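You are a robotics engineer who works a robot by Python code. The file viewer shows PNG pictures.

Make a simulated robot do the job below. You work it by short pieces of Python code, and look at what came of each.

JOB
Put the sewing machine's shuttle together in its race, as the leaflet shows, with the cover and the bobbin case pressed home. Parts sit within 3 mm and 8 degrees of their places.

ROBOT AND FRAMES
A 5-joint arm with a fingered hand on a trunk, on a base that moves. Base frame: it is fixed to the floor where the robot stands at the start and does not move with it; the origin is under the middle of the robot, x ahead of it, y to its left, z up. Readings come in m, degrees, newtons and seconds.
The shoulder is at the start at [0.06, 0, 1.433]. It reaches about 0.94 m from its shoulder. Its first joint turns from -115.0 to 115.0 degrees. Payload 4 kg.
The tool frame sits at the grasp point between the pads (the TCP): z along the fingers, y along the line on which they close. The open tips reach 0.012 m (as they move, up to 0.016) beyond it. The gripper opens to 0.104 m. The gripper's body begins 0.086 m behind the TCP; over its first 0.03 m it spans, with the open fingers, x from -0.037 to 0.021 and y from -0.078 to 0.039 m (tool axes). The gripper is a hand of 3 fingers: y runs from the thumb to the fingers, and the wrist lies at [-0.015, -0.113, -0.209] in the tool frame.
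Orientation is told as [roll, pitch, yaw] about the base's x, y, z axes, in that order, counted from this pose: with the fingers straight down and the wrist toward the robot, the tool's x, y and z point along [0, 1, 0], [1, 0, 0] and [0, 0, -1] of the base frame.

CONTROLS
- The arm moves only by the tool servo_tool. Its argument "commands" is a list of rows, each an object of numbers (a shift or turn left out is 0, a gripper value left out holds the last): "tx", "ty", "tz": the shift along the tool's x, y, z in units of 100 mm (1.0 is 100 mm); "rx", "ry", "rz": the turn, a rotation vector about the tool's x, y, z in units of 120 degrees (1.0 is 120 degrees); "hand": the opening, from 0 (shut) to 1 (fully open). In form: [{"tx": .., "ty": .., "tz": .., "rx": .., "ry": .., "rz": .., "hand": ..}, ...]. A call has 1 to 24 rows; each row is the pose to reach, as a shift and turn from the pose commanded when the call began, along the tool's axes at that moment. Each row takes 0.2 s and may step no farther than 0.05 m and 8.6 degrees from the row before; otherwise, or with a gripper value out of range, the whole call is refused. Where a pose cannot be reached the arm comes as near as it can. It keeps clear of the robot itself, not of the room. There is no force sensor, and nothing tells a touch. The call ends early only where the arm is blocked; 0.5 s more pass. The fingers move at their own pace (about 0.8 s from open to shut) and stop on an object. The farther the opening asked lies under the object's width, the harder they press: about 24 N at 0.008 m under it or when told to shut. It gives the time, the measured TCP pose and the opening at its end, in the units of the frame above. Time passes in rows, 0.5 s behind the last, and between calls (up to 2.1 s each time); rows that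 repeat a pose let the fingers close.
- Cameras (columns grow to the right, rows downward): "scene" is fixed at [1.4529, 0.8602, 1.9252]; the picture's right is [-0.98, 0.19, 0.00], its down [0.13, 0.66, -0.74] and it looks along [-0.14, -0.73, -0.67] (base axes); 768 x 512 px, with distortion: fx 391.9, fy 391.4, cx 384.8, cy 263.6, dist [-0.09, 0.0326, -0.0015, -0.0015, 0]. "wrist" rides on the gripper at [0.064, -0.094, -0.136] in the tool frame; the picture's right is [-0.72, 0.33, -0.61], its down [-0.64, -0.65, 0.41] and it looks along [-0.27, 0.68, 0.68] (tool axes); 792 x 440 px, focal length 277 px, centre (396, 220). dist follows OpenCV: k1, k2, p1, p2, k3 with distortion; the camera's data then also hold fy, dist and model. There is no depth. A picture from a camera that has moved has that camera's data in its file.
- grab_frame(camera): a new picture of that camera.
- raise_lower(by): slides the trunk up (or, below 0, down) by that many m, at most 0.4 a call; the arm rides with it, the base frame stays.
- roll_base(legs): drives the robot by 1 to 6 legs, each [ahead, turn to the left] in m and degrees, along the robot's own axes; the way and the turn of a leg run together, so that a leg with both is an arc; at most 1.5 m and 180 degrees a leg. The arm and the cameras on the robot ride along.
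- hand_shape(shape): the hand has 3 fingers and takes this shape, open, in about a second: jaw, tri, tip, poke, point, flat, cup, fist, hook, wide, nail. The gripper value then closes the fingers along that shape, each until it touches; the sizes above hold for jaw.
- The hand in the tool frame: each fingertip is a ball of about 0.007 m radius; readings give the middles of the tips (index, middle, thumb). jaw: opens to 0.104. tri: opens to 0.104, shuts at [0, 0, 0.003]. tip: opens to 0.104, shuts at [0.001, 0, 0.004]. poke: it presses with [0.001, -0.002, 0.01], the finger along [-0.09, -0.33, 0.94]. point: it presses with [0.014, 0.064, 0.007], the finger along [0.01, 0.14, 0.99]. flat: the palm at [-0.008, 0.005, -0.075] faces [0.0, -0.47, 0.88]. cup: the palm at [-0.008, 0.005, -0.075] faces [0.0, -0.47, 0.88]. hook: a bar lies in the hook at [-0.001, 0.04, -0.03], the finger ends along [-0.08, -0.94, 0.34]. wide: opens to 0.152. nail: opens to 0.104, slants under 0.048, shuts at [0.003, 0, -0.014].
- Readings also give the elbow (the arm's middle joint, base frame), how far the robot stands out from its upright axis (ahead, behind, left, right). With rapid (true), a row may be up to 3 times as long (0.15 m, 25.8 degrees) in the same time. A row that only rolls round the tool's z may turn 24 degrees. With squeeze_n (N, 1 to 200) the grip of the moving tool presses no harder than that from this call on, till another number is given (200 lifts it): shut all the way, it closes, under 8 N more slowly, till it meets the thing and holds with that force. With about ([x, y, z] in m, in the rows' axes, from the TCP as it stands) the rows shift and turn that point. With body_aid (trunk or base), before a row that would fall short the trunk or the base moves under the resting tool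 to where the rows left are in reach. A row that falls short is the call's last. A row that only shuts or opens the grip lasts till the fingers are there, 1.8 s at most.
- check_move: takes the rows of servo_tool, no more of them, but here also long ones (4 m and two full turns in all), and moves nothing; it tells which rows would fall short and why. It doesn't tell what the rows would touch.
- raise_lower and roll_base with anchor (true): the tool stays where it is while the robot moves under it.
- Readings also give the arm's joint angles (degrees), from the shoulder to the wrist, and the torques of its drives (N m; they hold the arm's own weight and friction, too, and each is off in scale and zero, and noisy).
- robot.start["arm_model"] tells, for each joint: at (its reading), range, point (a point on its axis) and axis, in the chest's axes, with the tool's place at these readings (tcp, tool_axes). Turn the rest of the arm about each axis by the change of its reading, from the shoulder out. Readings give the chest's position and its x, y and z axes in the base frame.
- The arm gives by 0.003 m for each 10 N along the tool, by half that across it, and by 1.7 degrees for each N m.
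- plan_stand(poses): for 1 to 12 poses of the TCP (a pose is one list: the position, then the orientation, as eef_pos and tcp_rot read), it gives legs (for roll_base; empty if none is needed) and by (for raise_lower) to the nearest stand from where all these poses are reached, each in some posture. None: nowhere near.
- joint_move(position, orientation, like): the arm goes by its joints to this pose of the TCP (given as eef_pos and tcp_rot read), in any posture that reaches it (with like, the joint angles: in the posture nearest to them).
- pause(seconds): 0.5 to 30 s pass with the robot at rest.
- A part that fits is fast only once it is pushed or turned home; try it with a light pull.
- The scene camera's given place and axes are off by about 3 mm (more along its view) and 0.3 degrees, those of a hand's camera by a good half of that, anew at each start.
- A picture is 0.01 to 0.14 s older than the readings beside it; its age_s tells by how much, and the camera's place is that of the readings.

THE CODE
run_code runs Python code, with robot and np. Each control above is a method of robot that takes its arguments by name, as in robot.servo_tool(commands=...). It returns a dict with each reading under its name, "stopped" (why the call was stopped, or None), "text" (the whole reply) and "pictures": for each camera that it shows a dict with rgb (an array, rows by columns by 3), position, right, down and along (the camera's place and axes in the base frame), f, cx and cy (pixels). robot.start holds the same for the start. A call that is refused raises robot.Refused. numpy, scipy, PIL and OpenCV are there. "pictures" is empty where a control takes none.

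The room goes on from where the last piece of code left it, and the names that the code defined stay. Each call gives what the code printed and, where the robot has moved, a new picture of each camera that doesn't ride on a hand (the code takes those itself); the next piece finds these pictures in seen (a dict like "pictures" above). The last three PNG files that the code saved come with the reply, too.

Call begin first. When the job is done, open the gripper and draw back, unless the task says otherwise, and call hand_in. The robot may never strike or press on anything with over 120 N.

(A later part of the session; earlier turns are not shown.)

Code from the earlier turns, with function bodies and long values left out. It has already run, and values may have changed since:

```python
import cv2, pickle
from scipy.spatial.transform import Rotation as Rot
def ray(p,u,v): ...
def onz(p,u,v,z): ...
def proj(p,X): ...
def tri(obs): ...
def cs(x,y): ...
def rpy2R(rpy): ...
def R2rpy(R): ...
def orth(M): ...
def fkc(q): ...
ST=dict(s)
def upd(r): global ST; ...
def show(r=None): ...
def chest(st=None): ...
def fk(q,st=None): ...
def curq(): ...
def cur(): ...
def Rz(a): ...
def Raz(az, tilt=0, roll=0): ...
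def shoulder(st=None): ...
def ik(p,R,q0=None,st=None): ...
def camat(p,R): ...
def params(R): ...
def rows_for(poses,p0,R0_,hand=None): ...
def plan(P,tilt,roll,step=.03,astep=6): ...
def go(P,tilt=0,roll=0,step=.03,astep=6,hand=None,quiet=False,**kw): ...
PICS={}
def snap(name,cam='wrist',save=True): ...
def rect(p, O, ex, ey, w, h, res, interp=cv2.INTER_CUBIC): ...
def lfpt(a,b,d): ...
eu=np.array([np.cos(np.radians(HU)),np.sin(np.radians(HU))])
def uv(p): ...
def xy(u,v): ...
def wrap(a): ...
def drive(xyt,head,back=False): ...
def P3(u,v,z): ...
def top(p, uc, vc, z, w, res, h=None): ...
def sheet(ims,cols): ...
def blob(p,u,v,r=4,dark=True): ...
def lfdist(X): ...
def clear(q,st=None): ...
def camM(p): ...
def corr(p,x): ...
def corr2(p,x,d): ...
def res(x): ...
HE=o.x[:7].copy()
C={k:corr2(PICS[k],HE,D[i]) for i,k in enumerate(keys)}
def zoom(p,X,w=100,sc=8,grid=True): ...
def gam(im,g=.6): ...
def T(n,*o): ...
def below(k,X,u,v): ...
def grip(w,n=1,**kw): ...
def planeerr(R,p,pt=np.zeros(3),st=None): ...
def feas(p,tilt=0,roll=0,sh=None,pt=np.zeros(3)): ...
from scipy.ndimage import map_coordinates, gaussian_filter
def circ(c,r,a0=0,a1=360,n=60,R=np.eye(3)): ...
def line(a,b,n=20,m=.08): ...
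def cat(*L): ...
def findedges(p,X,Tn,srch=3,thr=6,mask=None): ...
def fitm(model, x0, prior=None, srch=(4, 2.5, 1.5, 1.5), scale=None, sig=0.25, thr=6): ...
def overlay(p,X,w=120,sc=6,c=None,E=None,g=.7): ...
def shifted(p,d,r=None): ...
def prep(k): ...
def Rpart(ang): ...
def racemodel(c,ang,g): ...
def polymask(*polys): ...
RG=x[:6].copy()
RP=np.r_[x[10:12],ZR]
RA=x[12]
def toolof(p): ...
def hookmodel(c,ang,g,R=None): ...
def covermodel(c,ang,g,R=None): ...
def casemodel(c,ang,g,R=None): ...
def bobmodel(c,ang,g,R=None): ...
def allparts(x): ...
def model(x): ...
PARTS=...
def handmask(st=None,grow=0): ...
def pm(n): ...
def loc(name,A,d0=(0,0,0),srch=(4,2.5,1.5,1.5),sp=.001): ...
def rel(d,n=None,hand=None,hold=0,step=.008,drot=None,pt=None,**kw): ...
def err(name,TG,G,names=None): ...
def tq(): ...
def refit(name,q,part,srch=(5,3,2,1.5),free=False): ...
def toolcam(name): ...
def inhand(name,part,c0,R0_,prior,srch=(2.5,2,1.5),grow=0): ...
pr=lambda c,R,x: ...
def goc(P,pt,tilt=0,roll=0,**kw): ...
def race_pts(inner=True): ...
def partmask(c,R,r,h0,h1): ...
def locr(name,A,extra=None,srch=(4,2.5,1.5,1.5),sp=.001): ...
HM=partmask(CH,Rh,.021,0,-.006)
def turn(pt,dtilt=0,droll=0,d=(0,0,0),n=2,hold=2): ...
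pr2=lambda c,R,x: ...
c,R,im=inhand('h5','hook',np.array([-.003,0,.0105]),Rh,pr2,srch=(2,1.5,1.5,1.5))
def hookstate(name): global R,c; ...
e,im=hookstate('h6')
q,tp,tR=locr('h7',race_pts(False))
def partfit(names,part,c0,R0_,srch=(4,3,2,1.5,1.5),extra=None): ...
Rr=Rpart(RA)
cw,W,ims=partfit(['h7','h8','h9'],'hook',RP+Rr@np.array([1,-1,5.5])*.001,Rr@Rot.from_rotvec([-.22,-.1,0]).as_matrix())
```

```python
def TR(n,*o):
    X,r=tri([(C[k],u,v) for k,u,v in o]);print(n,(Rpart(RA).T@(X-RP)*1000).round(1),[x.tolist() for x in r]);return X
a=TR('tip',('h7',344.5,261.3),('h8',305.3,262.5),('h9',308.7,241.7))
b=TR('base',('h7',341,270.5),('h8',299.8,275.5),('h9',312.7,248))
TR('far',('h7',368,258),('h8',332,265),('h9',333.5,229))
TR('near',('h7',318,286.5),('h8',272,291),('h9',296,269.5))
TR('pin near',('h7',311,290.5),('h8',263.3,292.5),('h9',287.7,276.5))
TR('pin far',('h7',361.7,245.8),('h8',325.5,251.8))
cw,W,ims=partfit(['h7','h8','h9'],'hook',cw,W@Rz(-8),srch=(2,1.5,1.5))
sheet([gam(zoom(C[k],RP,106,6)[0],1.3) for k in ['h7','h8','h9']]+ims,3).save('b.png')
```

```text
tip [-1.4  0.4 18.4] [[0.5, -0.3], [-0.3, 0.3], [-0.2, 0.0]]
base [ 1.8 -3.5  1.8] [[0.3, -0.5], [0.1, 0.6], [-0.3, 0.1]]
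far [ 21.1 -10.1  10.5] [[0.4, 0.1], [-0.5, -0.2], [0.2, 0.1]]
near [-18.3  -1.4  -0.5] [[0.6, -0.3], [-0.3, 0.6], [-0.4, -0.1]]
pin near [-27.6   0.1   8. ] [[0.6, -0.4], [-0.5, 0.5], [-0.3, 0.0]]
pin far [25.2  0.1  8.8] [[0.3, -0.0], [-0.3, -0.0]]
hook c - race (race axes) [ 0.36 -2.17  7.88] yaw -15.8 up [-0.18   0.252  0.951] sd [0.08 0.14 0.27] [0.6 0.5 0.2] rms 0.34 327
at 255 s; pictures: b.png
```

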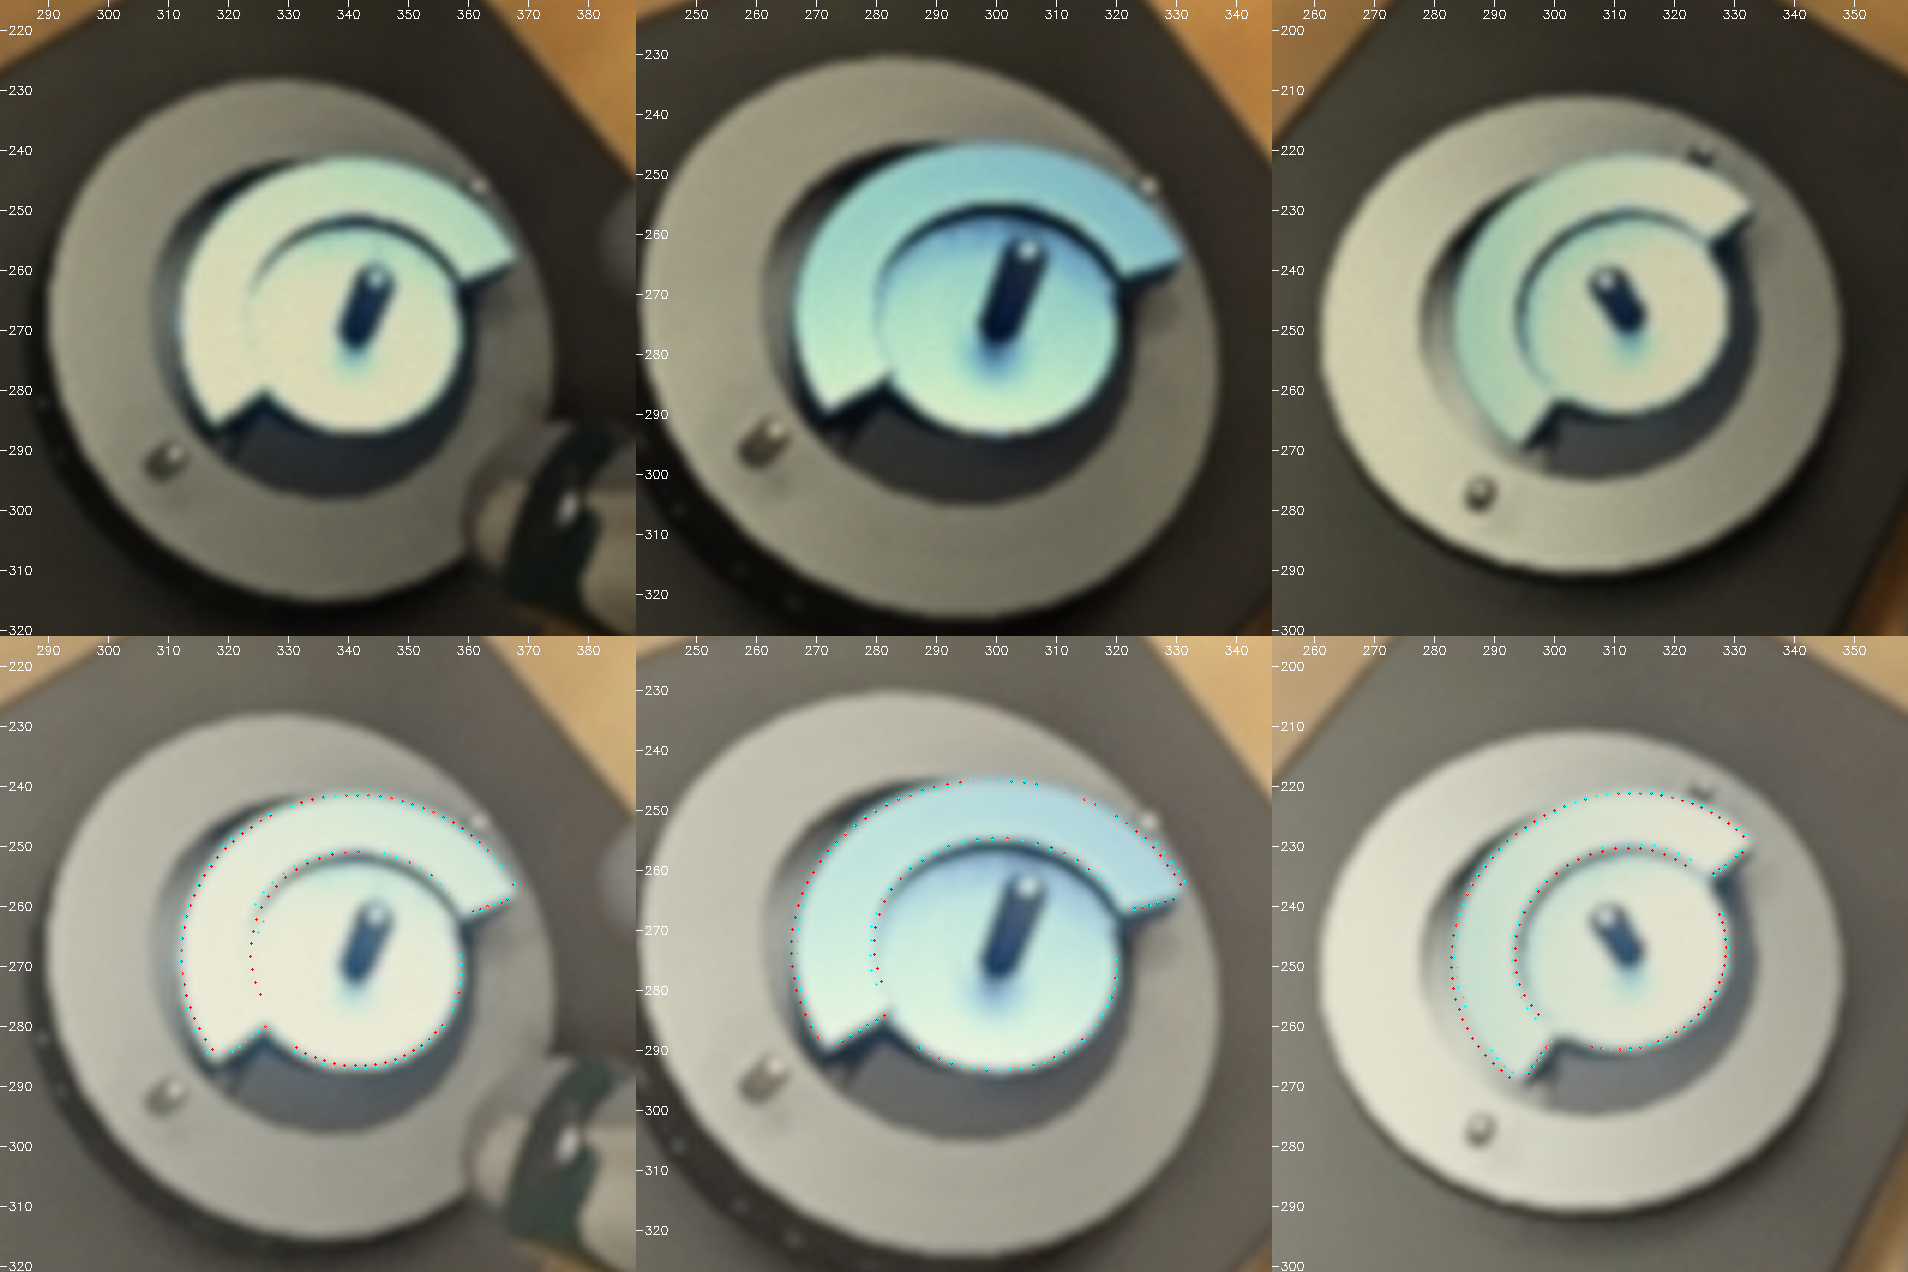

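```python
ims=[]
for k in ['h7','h8','h9','h2']:
    q=C[k];ims.append(overlay(q,q['A'][0],230,4,c=proj(q,RP-[0,0,.012])[0],E=q['E']))
    r_=((proj(q,q['A'][0])-q['E'][0])*q['E'][1]).sum(1);r_[~q['E'][2]]=np.nan
    print(k,'ring',[round(float(np.nanmean(r_[i:i+10])),2) for i in range(0,70,10)],'sides',[round(float(np.nanmean(r_[-80:][i:i+20])),2) for i in range(0,80,20)])
sheet(ims,2).save('a.png')
```

```text
h7 ring [-0.28, -0.05, -0.04, -0.21, -0.31, -0.35, -0.21] sides [0.11, 0.21, -0.02, 0.42]
code55:6: RuntimeWarning: Mean of empty slice
  print(k,'ring',[round(float(np.nanmean(r_[i:i+10])),2) for i in range(0,70,10)],'sides',[round(float(np.nanmean(r_[-80:][i:i+20])),2) for i in range(0,80,20)])
h8 ring [-0.94, -0.37, 0.74, nan, 1.19, 0.3, -0.45] sides [0.77, -0.06, 0.25, -0.11]
h9 ring [-0.22, -0.11, 0.05, 0.07, -0.02, -0.05, -0.08] sides [-0.03, 0.16, 0.0, -1.29]
h2 ring [-0.15, 0.07, 0.07, -0.15, -0.3, -0.38, nan] sides [0.49, 0.38, -0.13, 0.16]
at 255 s; pictures: a.png
```

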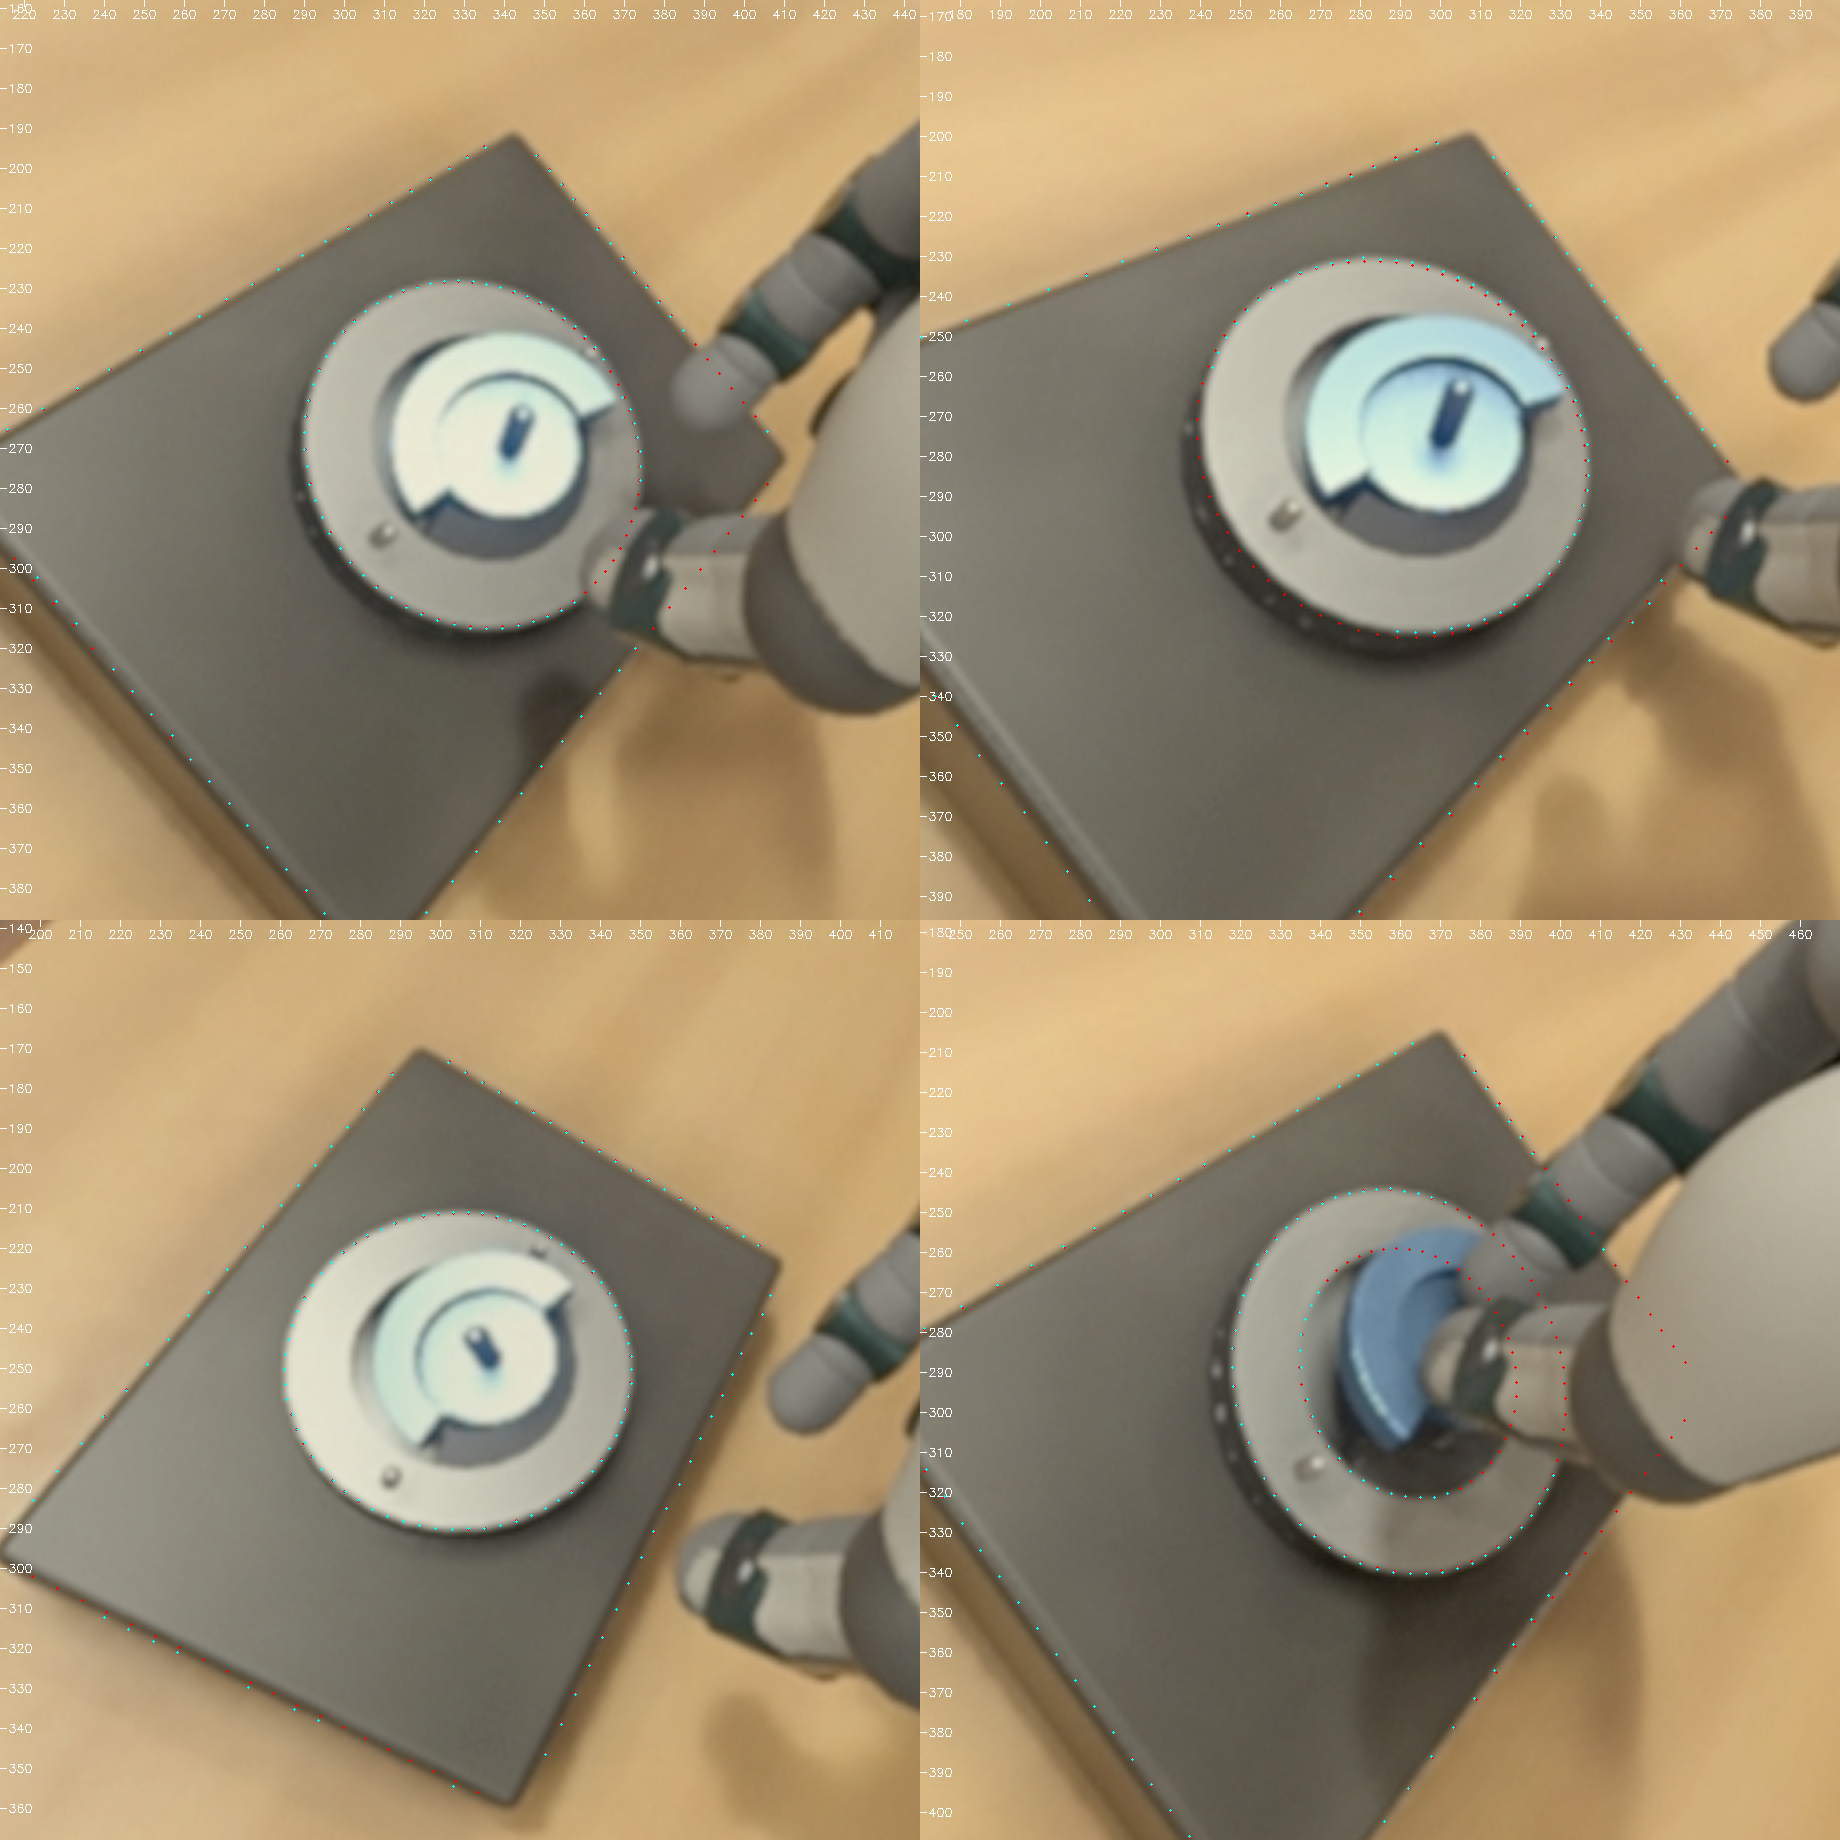

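```python
def race_pts(inner=True,RP_=None,RA_=None,g=None):
    A=racemodel(RP if RP_ is None else RP_,RA if RA_ is None else RA_,RG if g is None else g)
    idx=np.r_[0:70,70:120,120:180] if inner else np.r_[0:70,120:180]
    return A[0][idx],A[1][idx]
ks=['R4','R6','h1','h2','h3','h4','h7','h8','h9'];base={k:corr(PICS[k],HE) for k in ks}
for k in ks: base[k]['g']=gaussian_filter(base[k]['rgb'].astype(float),(.5,.5,0))
mk={k:handmask(PICS[k]['st'])|(HM if k in('h1','h2','h3','h4') else False) for k in ks}
def model(x):
    return [(shifted(base[k],x[10+6*i:13+6*i],x[13+6*i:16+6*i]),*race_pts(k in('R4','R6','h1'),x[6:9],x[9],x[:6]),mk[k]) for i,k in enumerate(ks)]
x0=np.r_[RG,RP,RA,np.concatenate([np.r_[C[k]['position']-base[k]['position'],0,0,0] for k in ks])]
x,sd,rms,n_,E=fitm(model,x0,prior=lambda x:(x[10:].reshape(-1,6)/([.0008]*3+[.0012]*3)).ravel(),srch=(3,2,1.5,1.5))
print(x[:10],sd[:10],rms,n_);print((x[10:].reshape(-1,6)*1000).round(1))
M_=model(x)
for m,k in zip(M_,ks): C[k]=m[0]
RG=x[:6].copy();RP=x[6:9].copy();RA=x[9];ZR=RP[2]
TR('pin near',('h7',311,290.5),('h8',263.3,292.5),('h9',287.7,276.5),('R6',270.6,301))
TR('pin far',('h7',361.7,245.8),('h8',325.5,251.8),('R6',308.8,235.7),('R4',173.6,350))
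TR('tip',('h7',344.5,261.3),('h8',305.3,262.5),('h9',308.7,241.7))
TR('far',('h7',368,258),('h8',332,265),('h9',333.5,229))
TR('near',('h7',318,286.5),('h8',272,291),('h9',296,269.5))
cw,W,ims=partfit(['h7','h8','h9'],'hook',cw-[0,0,.002],W,srch=(3,2,1.5,1.5))
```

```text
[ 0.0324  0.0213  0.0132  0.065   0.0499  0.0001  0.9313  0.0931  0.8579 23.1715] [0.0002 0.0001 0.0002 0.0004 0.0003 0.     0.0003 0.0005 0.001  0.0454] 0.13093126084754753 1021
[[-0.6 -0.7  0.4 -0.1  0.7 -0.5]
 [-0.1 -0.1  0.   0.  -0.5 -0.4]
 [-0.  -0.5 -0.6 -0.2  0.1  0.1]
 [ 0.4 -0.4  1.  -0.3 -0.1  0. ]
 [ 0.2  0.4  0.1  0.1  0.1  0.3]
 [-0.   0.9  0.4  0.2  0.2  0.3]
 [-0.1  0.4  0.5  0.2 -0.   0.4]
 [-0.2 -0.1 -0.6  0.5  0.5  0.2]
 [ 0.4  0.1 -1.2 -0.  -0.2 -0.3]]
pin near [-26.7   0.2   5.2] [[-0.0, 0.0], [0.0, 0.1], [0.0, -0.1], [-0.1, 0.0]]
pin far [26.6  0.2  6.2] [[0.2, 0.1], [-0.2, -0.1], [-0.0, -0.0], [-0.0, -0.1]]
tip [-0.7  0.5 16.6] [[0.1, 0.0], [-0.1, 0.1], [-0.1, -0.0]]
far [ 21.7 -10.    8.8] [[0.2, 0.3], [-0.5, -0.5], [0.3, 0.0]]
near [-17.5  -1.3  -2.9] [[0.1, 0.1], [0.1, 0.2], [-0.2, -0.2]]
hook c - race (race axes) [ 1.22 -2.19  5.55] yaw -15.9 up [-0.203  0.241  0.949] sd [0.07 0.13 0.27] [0.6 0.5 0.3] rms 0.35 329
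at 255 s; pictures: none, as the robot has not moved
```

```python
grip(.045,3)
def RW(x,y,z): return RP+Rpart(RA)@np.array([x,y,z])*.001
def RL(X): return Rpart(RA).T@(np.array(X)-RP)*1000
IDX=np.array([0,.0297,.0039]);print(ST['fingertips'])
goc(RW(17.5,-21,30),IDX,0,0,step=.015);upd(robot.pause(seconds=.5))
def tipstate(name,pt):
    q,tp,tR=locr(name,race_pts(False));X=tp+tR@pt;print('   tip in race',RL(X).round(1),R2rpy(tR).round(1));return X,q
X,q=tipstate('n1',IDX)
rel(RW(17.5,-21,14)-X,step=.005,hold=2);X,q=tipstate('n2',IDX)
rel(RW(17.5,-20,11)-X,step=.002,hold=2);X,q=tipstate('n3',IDX)
sheet([gam(zoom(q,RP,140,6)[0],1)],1).save('b.png')
```

```text
[[0.0002, 0.0292, 0.0039], [-0.009, -0.0031, -0.0465], [0.0004, -0.0299, 0.002]]
t 258.7 pos [0.9001, 0.0897, 0.8923] rpy [0.1, 0.0, -46.4] open 0.0445 q [-21.6, 65.5, 57.6, 20.8, 0.7] base [0.3484, 0.6631, -67.1] chestz 1.1465 stop None
n1 shift [ 0.04 -0.17  0.42] sd [0.23 0.21 0.25] rms 0.14 116 read-vis [ 0.2 -1.4 -0.1] tq [  0.69 -29.14  -9.74  -0.42   0.12]
   tip in race [ 17.3 -19.1  30.8] [  0.1   0.1 -46.5]
n2 shift [-0.44  0.56 -0.16] sd [0.22 0.2  0.24] rms 0.16 105 read-vis [ 0.5 -0.9 -1. ] tq [  0.82 -29.86  -9.3   -0.44   0.09]
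   tip in race [ 17.5 -21.6  13.4] [  0.1   0.1 -46.6]
n3 shift [-0.33 -0.13  0.37] sd [0.22 0.2  0.24] rms 0.18 101 read-vis [-0.5 -0.2  0.2] tq [  0.74 -29.71  -9.38  -0.42   0.1 ]
   tip in race [ 17.7 -20.4  11. ] [  0.1   0.1 -46.5]
at 261 s; pictures: scene, b.png
```

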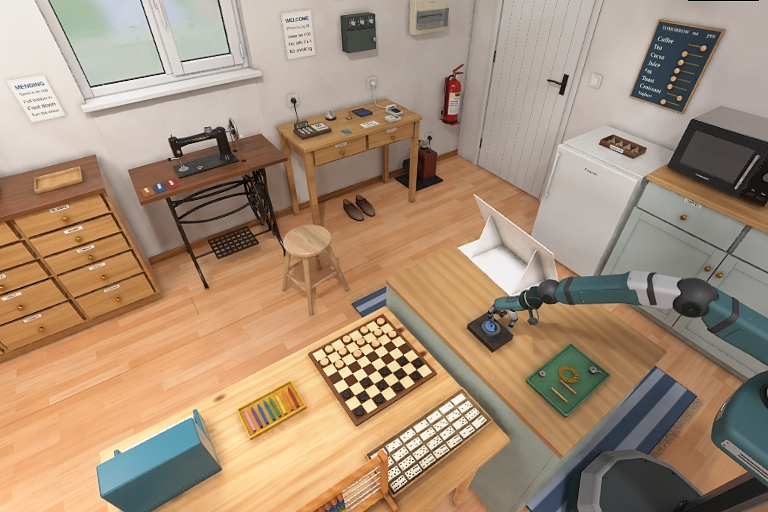

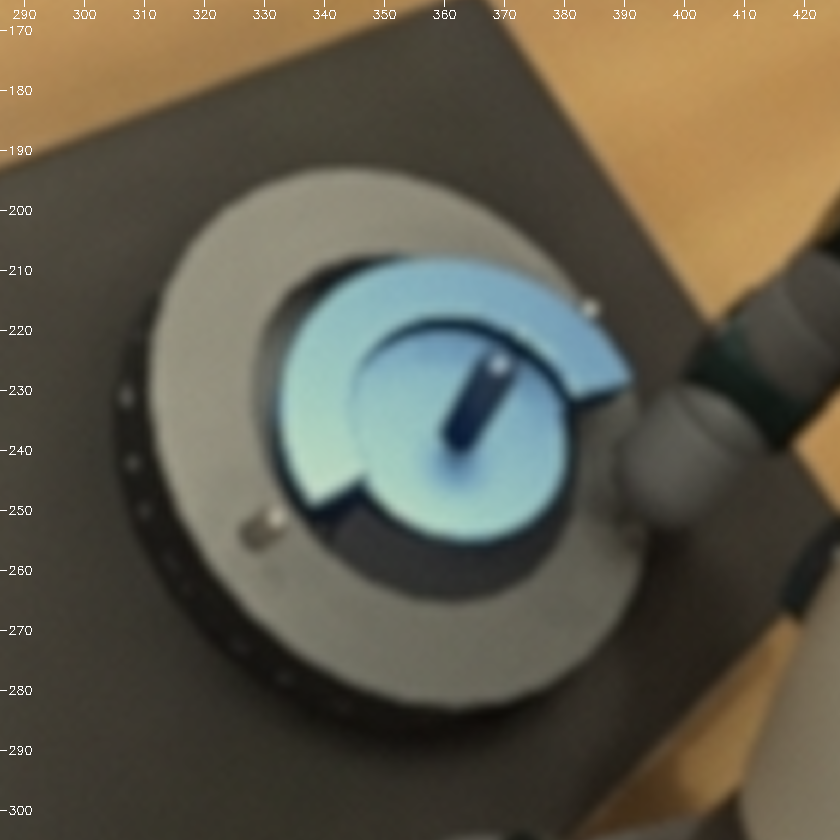

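```python
ims=[]
for y in (-15.5,-13.5,-11.5,-9.5):
    d=RW(17.5,y,10.5)-X;rel(d,step=.002,hold=2);X,q=tipstate('n4',IDX);ims.append(gam(zoom(q,RP,106,6)[0],1))
    if abs(tq()[0]-.75)>2.5: print('resisting');break
sheet(ims,2).save('a.png')
```

```text
n4 shift [ 0.19 -0.45  0.12] sd [0.22 0.2  0.24] rms 0.16 96 read-vis [ 0.2 -0.5  0.8] tq [  0.71 -29.02 -10.03  -0.38   0.1 ]
   tip in race [ 17.1 -15.2  10.2] [ -0.   -0.  -46.1]
n4 shift [0.45 1.8  0.24] sd [0.22 0.2  0.24] rms 0.15 98 read-vis [ 1.2 -0.5  0.2] tq [  0.79 -29.49  -9.53  -0.45   0.09]
   tip in race [ 17.7 -13.4  10. ] [  0.1   0.  -46. ]
n4 shift [-0.88  0.55 -0.06] sd [0.22 0.2  0.24] rms 0.16 97 read-vis [ 1.7 -1.1  0.8] tq [  0.56 -28.9   -9.92  -0.39   0.12]
   tip in race [ 17.6 -11.6  10.8] [  0.2  -0.1 -45.9]
n4 shift [0.36 0.19 0.62] sd [0.22 0.2  0.24] rms 0.19 99 read-vis [ 0.4  0.  -1.3] tq [  0.61 -28.92  -9.87  -0.4    0.12]
   tip in race [16.8 -9.3 10.8] [ -0.   -0.1 -45.5]
at 265 s; pictures: scene, a.png
```

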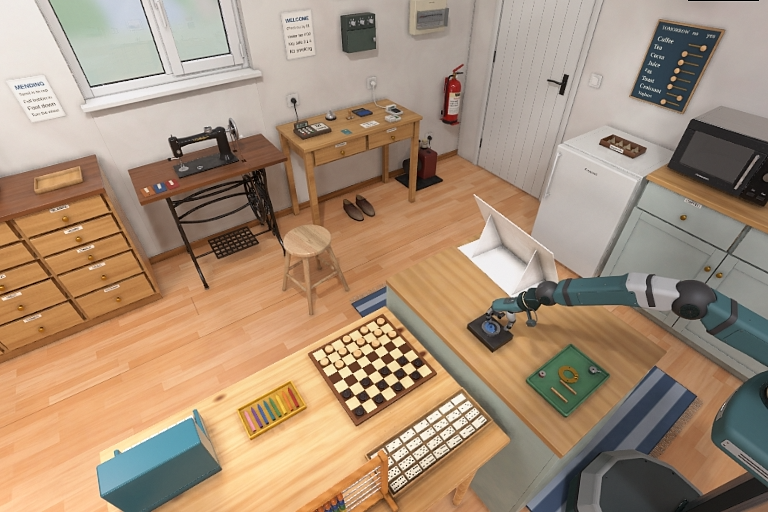

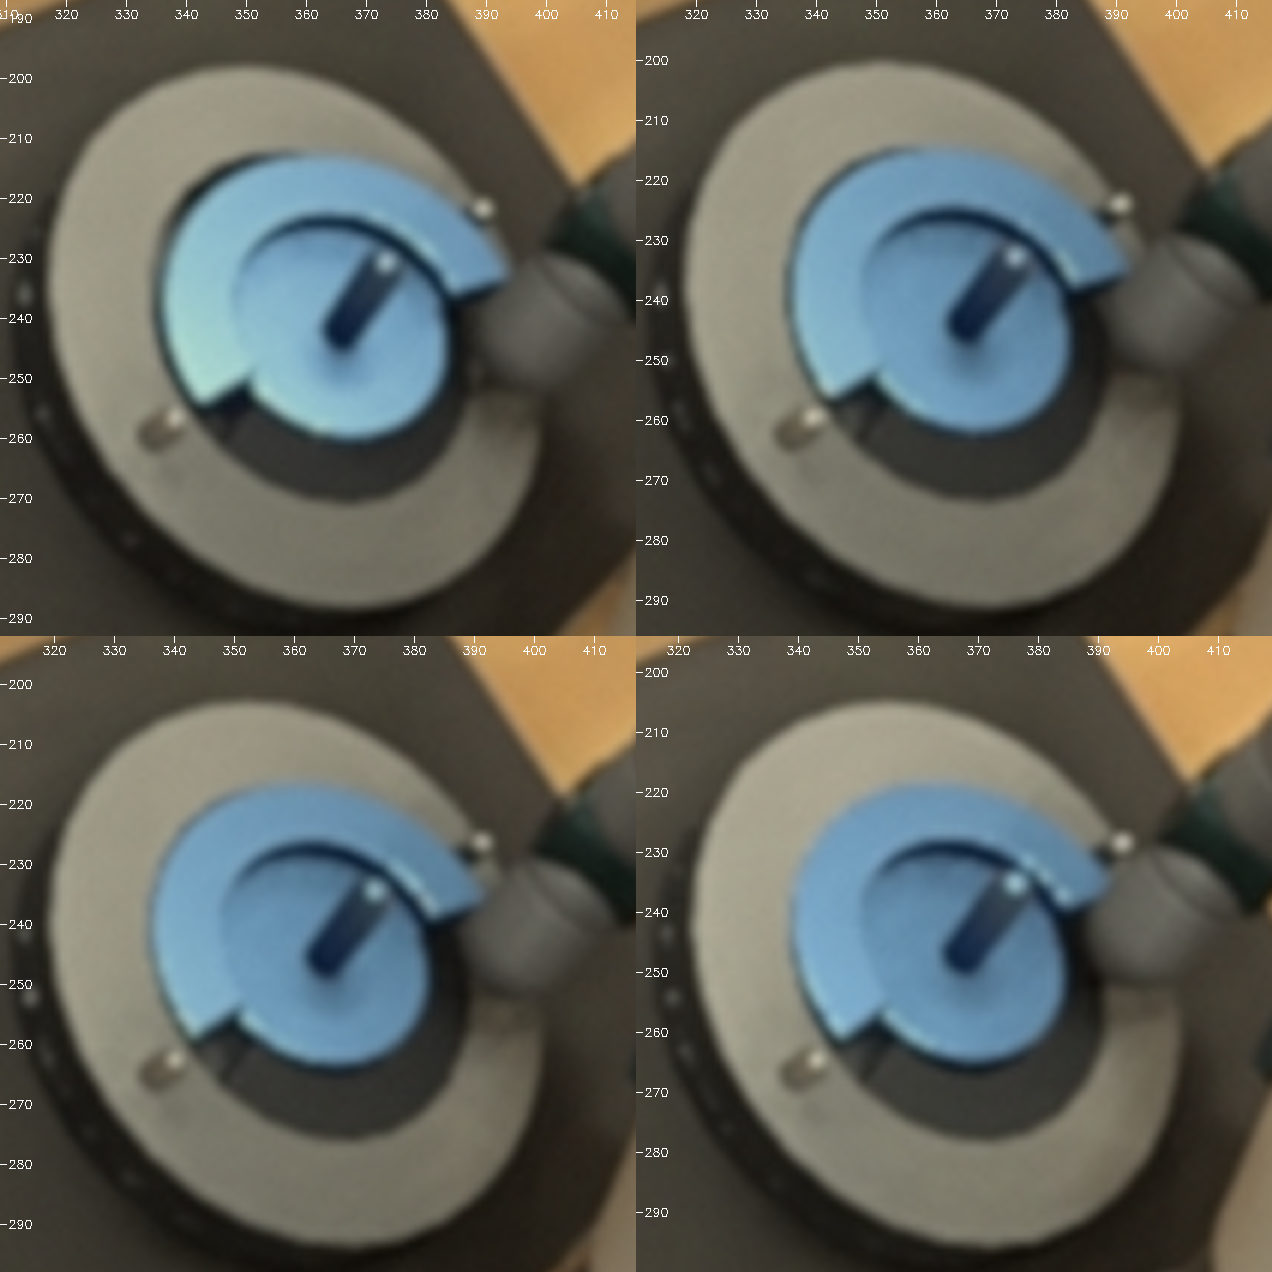

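```python
cw,W,ims=partfit(['n4'],'hook',RW(0,1,3),Rpart(RA-10)@Rot.from_rotvec([-.08,-.12,0]).as_matrix(),srch=(3,2,1.5,1.5))
for y in (-7.8,-6.3):
    d=RW(17,y,10.3)-X;rel(d,step=.002,hold=2);X,q=tipstate('n5',IDX)
    cw,W,im=partfit(['n5'],'hook',cw,W,srch=(3,2,1.5,1.5));ims+=im
    if abs(tq()[0]-.75)>2.5: print('resisting');break
sheet(ims,3).save('b.png')
```

```text
hook c - race (race axes) [-0.38  0.99  4.47] yaw -9.0 up [-0.088  0.218  0.972] sd [0.2  0.45 0.62] [0.6 0.7 0.6] rms 0.2 102
n5 shift [ 0.1  -0.32 -0.12] sd [0.22 0.2  0.23] rms 0.16 94 read-vis [ 0.9 -1.5 -0.4] tq [  0.93 -28.93  -9.91  -0.38   0.09]
   tip in race [16.8 -7.8 10. ] [ -0.1  -0.  -45.5]
hook c - race (race axes) [-4.03  0.45  6.93] yaw -7.9 up [0.026 0.12  0.992] sd [0.23 0.51 0.69] [0.7 0.6 0.5] rms 0.33 86
n5 shift [-0.98  0.95 -0.44] sd [0.22 0.2  0.24] rms 0.18 90 read-vis [ 0.  -1.1  0.1] tq [  0.82 -29.52  -9.45  -0.47   0.07]
   tip in race [17.3 -6.1 10.9] [  0.1  -0.1 -45.4]
hook c - race (race axes) [-0.64  0.56  1.09] yaw -6.4 up [-0.02   0.015  1.   ] sd [0.24 0.51 0.68] [0.6 0.7 0.6] rms 0.22 92
at 267 s; pictures: scene, b.png
```

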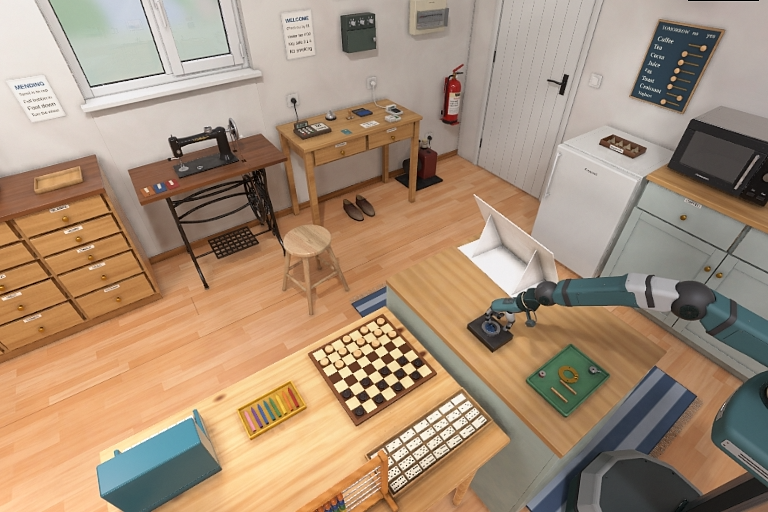

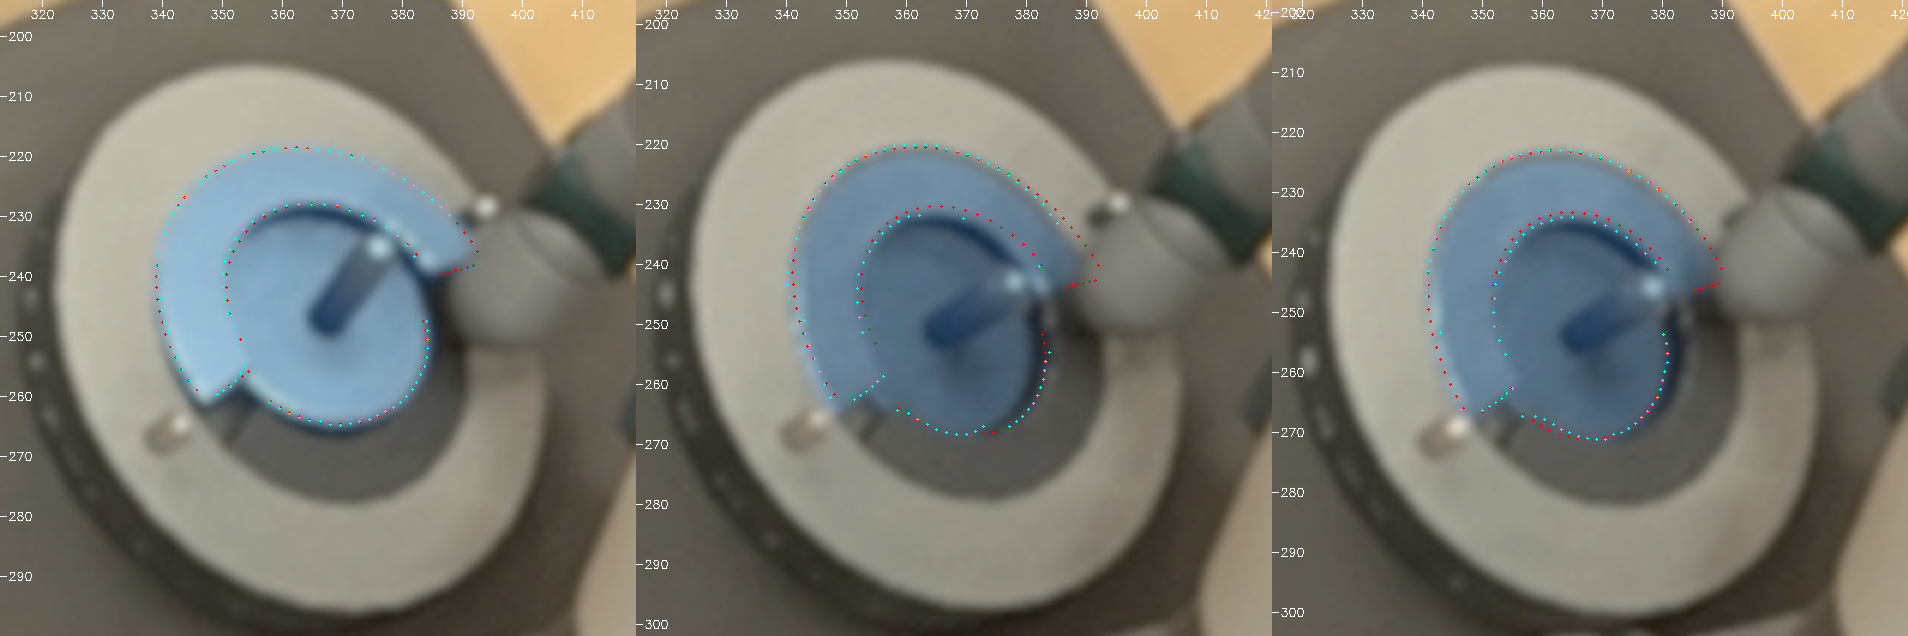

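```python
rel(RW(17,-14,25)-X,step=.005)
go(P3(.41,-.46,.905),5,0,step=.015);upd(robot.pause(seconds=.5));locr('n6',race_pts(False))
go(P3(.40,-.44,.905),-8,25,step=.015);upd(robot.pause(seconds=.5));locr('n7',race_pts(False))
cw,W,ims=partfit(['n6','n7'],'hook',RW(0,0,-.5),Rpart(RA-5),srch=(1.5,1.5,1))
sheet([gam(zoom(C[k],RP,106,6)[0],1) for k in ['n6','n7']]+ims,2).save('a.png')
```

```text
t 269.0 pos [0.9052, 0.0489, 0.9057] rpy [0.2, -5.0, -48.4] open 0.0445 q [-19.7, 68.9, 50.5, 19.5, 0.8] base [0.3484, 0.6631, -67.1] chestz 1.1465 stop None
n6 shift [0.71 0.24 0.39] sd [0.22 0.19 0.19] rms 0.11 130 read-vis [ 0.1 -0.3  0.8] tq [  0.7  -30.35  -9.69  -0.46   0.1 ]
t 271.6 pos [0.8865, 0.0607, 0.9039] rpy [11.8, 10.1, -69.5] open 0.0445 q [-18.3, 72.0, 41.0, 39.0, 25.4] base [0.3484, 0.6631, -67.1] chestz 1.1465 stop None
n7 shift [-0.28  0.83 -0.17] sd [0.25 0.24 0.2 ] rms 0.14 130 read-vis [-0.1 -1.2 -0.2] tq [  0.73 -30.6  -10.03  -0.36   0.08]
hook c - race (race axes) [-0.46  0.44  0.81] yaw -6.7 up [-0.067  0.013  0.998] sd [0.09 0.1  0.31] [0.6 0.8 0.3] rms 0.39 208
at 272 s; pictures: scene, a.png
```

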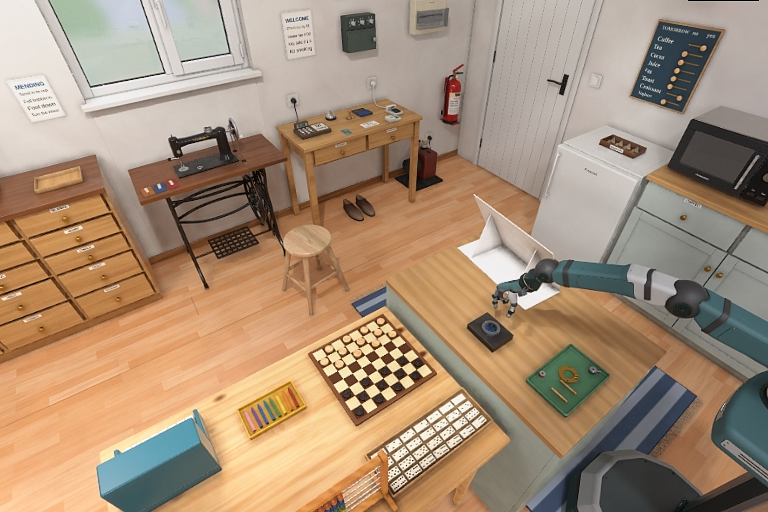

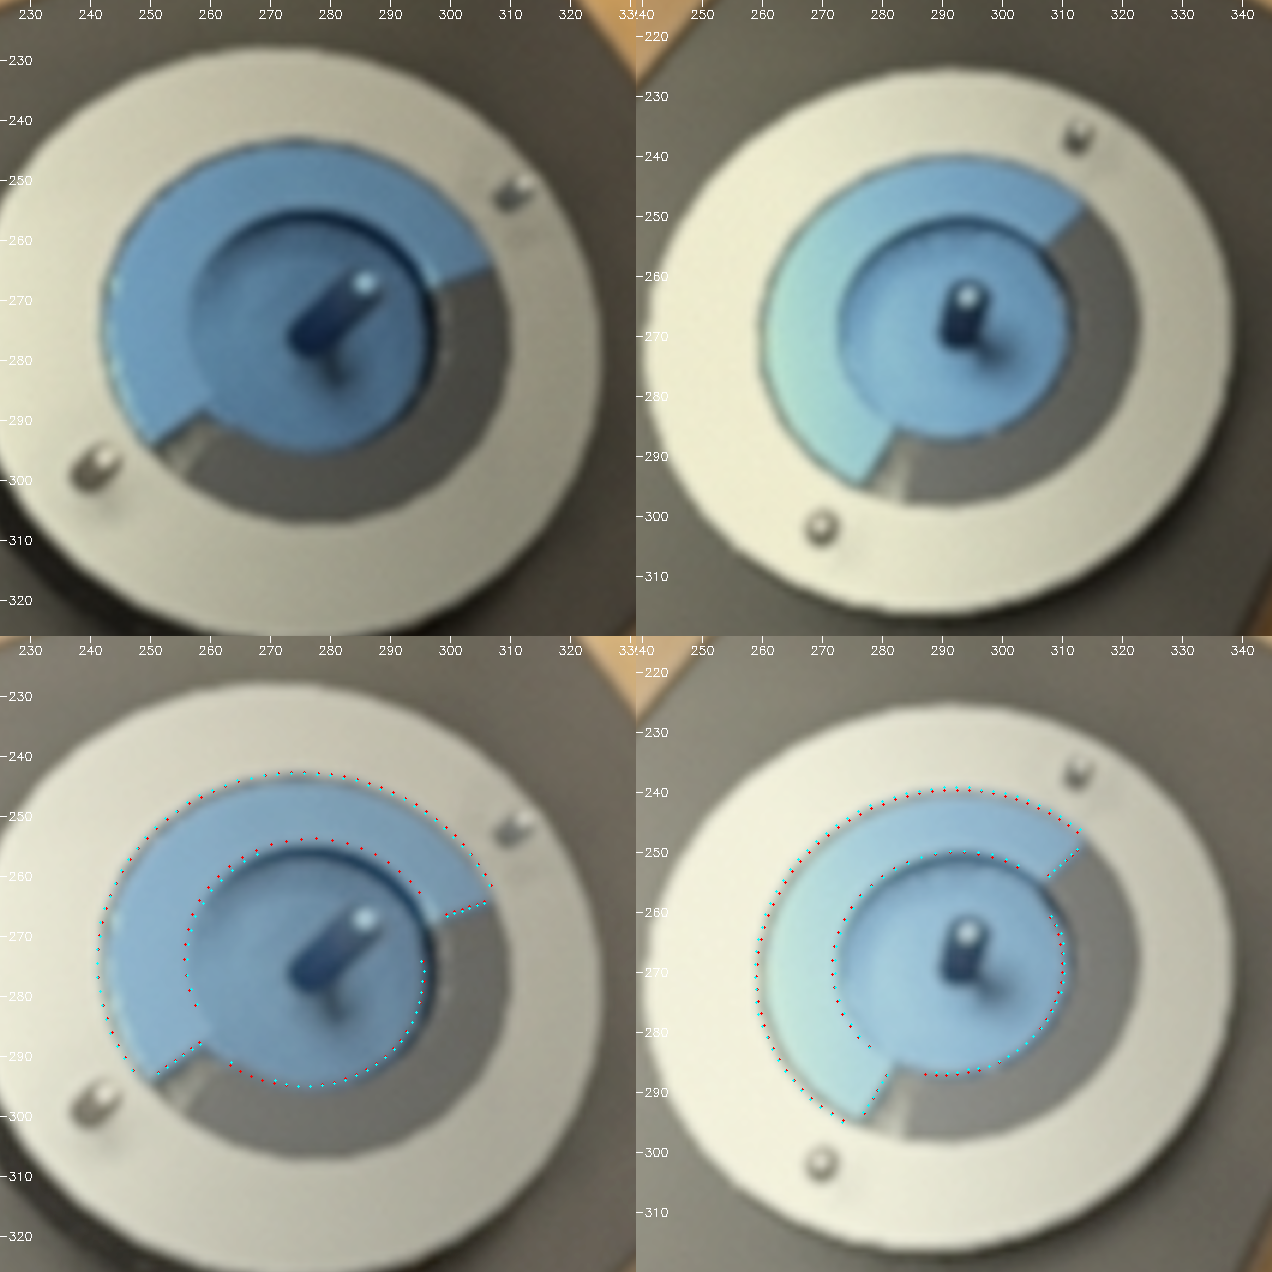

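```python
goc(RW(12.7,4.5,25),IDX,0,0,step=.015);upd(robot.pause(seconds=.5));X,q=tipstate('n8',IDX)
rel(RW(12.7,4.5,12)-X,step=.004,hold=2);X,q=tipstate('n8',IDX)
zc=12
for i in range(7):
    d=RW(12.7,4.5,0)-X;d[:2]*=.6;d[2]=-.0009 if i else -.002
    rel(d,hold=2);X,q=tipstate('n9',IDX)
    if tq()[3]>-.27 or tq()[2]>-8.9: break
sheet([gam(zoom(q,RP,106,8)[0],1)],1).save('b.png')
```

```text
t 274.5 pos [0.9198, 0.1055, 0.8875] rpy [0.2, -0.1, -44.7] open 0.0445 q [-23.4, 66.8, 55.9, 21.1, 0.8] base [0.3484, 0.6631, -67.1] chestz 1.1465 stop None
n8 shift [-0.39  1.13  0.1 ] sd [0.26 0.25 0.31] rms 0.15 73 read-vis [ 0.4 -0.7  0.4] tq [  0.87 -29.29  -9.89  -0.4    0.09]
   tip in race [10.7  5.5 25.3] [  0.1   0.  -44.7]
n8 shift [-0.32  0.33  0.77] sd [0.24 0.24 0.28] rms 0.17 68 read-vis [-0.3 -1.3 -0.2] tq [  0.7  -29.13  -9.95  -0.37   0.11]
   tip in race [13.5  3.9 11.2] [  0.   -0.  -44.7]
n9 shift [-1.3  -0.34  0.18] sd [0.24 0.24 0.3 ] rms 0.15 67 read-vis [ 0.  -0.6 -0.5] tq [  0.93 -29.77  -9.85  -0.37   0.08]
   tip in race [12.6  4.3  9.8] [  0.    0.  -44.6]
n9 shift [-0.28 -0.29  0.13] sd [0.24 0.24 0.29] rms 0.18 69 read-vis [-0.  -0.9 -0. ] tq [  0.92 -29.54  -9.35  -0.45   0.06]
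   tip in race [13.   4.7  9.1] [ -0.   -0.  -44.6]
n9 shift [-0.3  -0.17  0.06] sd [0.24 0.24 0.29] rms 0.16 67 read-vis [ 0.  -0.9  0.1] tq [  1.01 -28.22  -8.2   -0.28   0.07]
   tip in race [12.9  4.5  8.7] [ -0.   -0.1 -44.6]
at 279 s; pictures: scene, b.png
```

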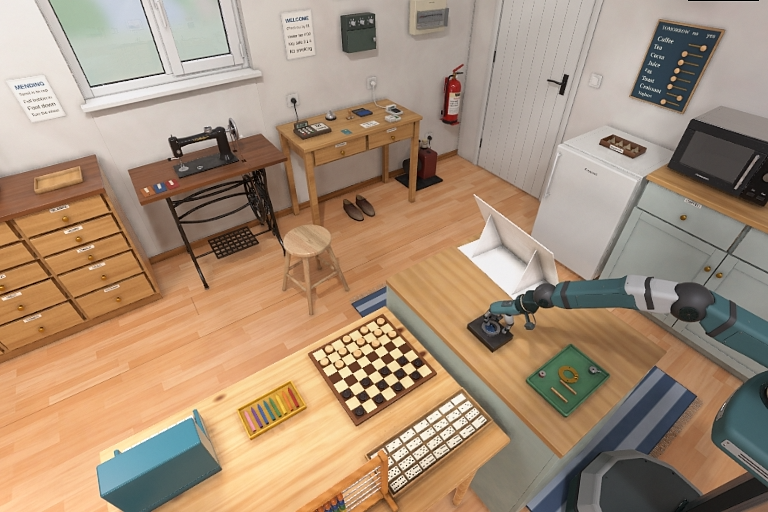

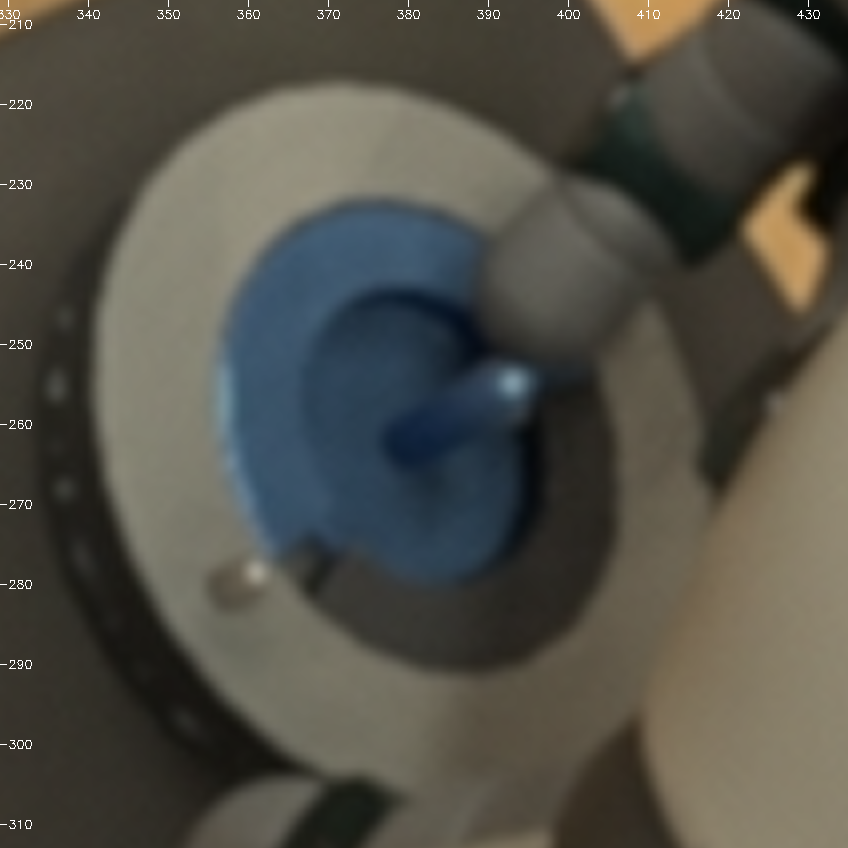

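```python
def rtop(q,z=0,w=.05,res=.0001):
    Rr=Rpart(RA);return rect(q,RP+[0,0,z]-Rr[:,0]*w/2+Rr[:,1]*w/2,Rr[:,0],-Rr[:,1],w,w,res)
def rays(im,angs,w=500):
    im=im.copy()
    for a in angs: cv2.line(im,(int(w/2+100*np.cos(np.radians(a))),int(w/2-100*np.sin(np.radians(a)))),(int(w/2+240*np.cos(np.radians(a))),int(w/2-240*np.sin(np.radians(a)))),(255,0,0),1)
    return im
ims=[rays(gam(rtop(q)),[189.5,-9.5])]
for i in range(2):
    rel(Rpart(RA)@np.array([-.0004,.0011,0]),hold=2);X,q=tipstate('n10',IDX);ims.append(rays(gam(rtop(q)),[189.5,-9.5]))
sheet(ims,3).save('a.png')
```

```text
n10 shift [ 0.24  0.26 -0.5 ] sd [0.24 0.23 0.29] rms 0.15 69 read-vis [ 0.  -0.9 -0. ] tq [  0.34 -26.91  -7.8   -0.22   0.07]
   tip in race [12.7  5.   9.4] [  0.1  -0.2 -44.6]
n10 shift [-0.9   0.13  1.1 ] sd [0.24 0.23 0.27] rms 0.14 68 read-vis [-0.1 -0.8  0.3] tq [  0.43 -27.96  -9.31  -0.25   0.09]
   tip in race [12.9  6.7  8.5] [  0.1  -0.1 -44.6]
at 280 s; pictures: scene, a.png
```

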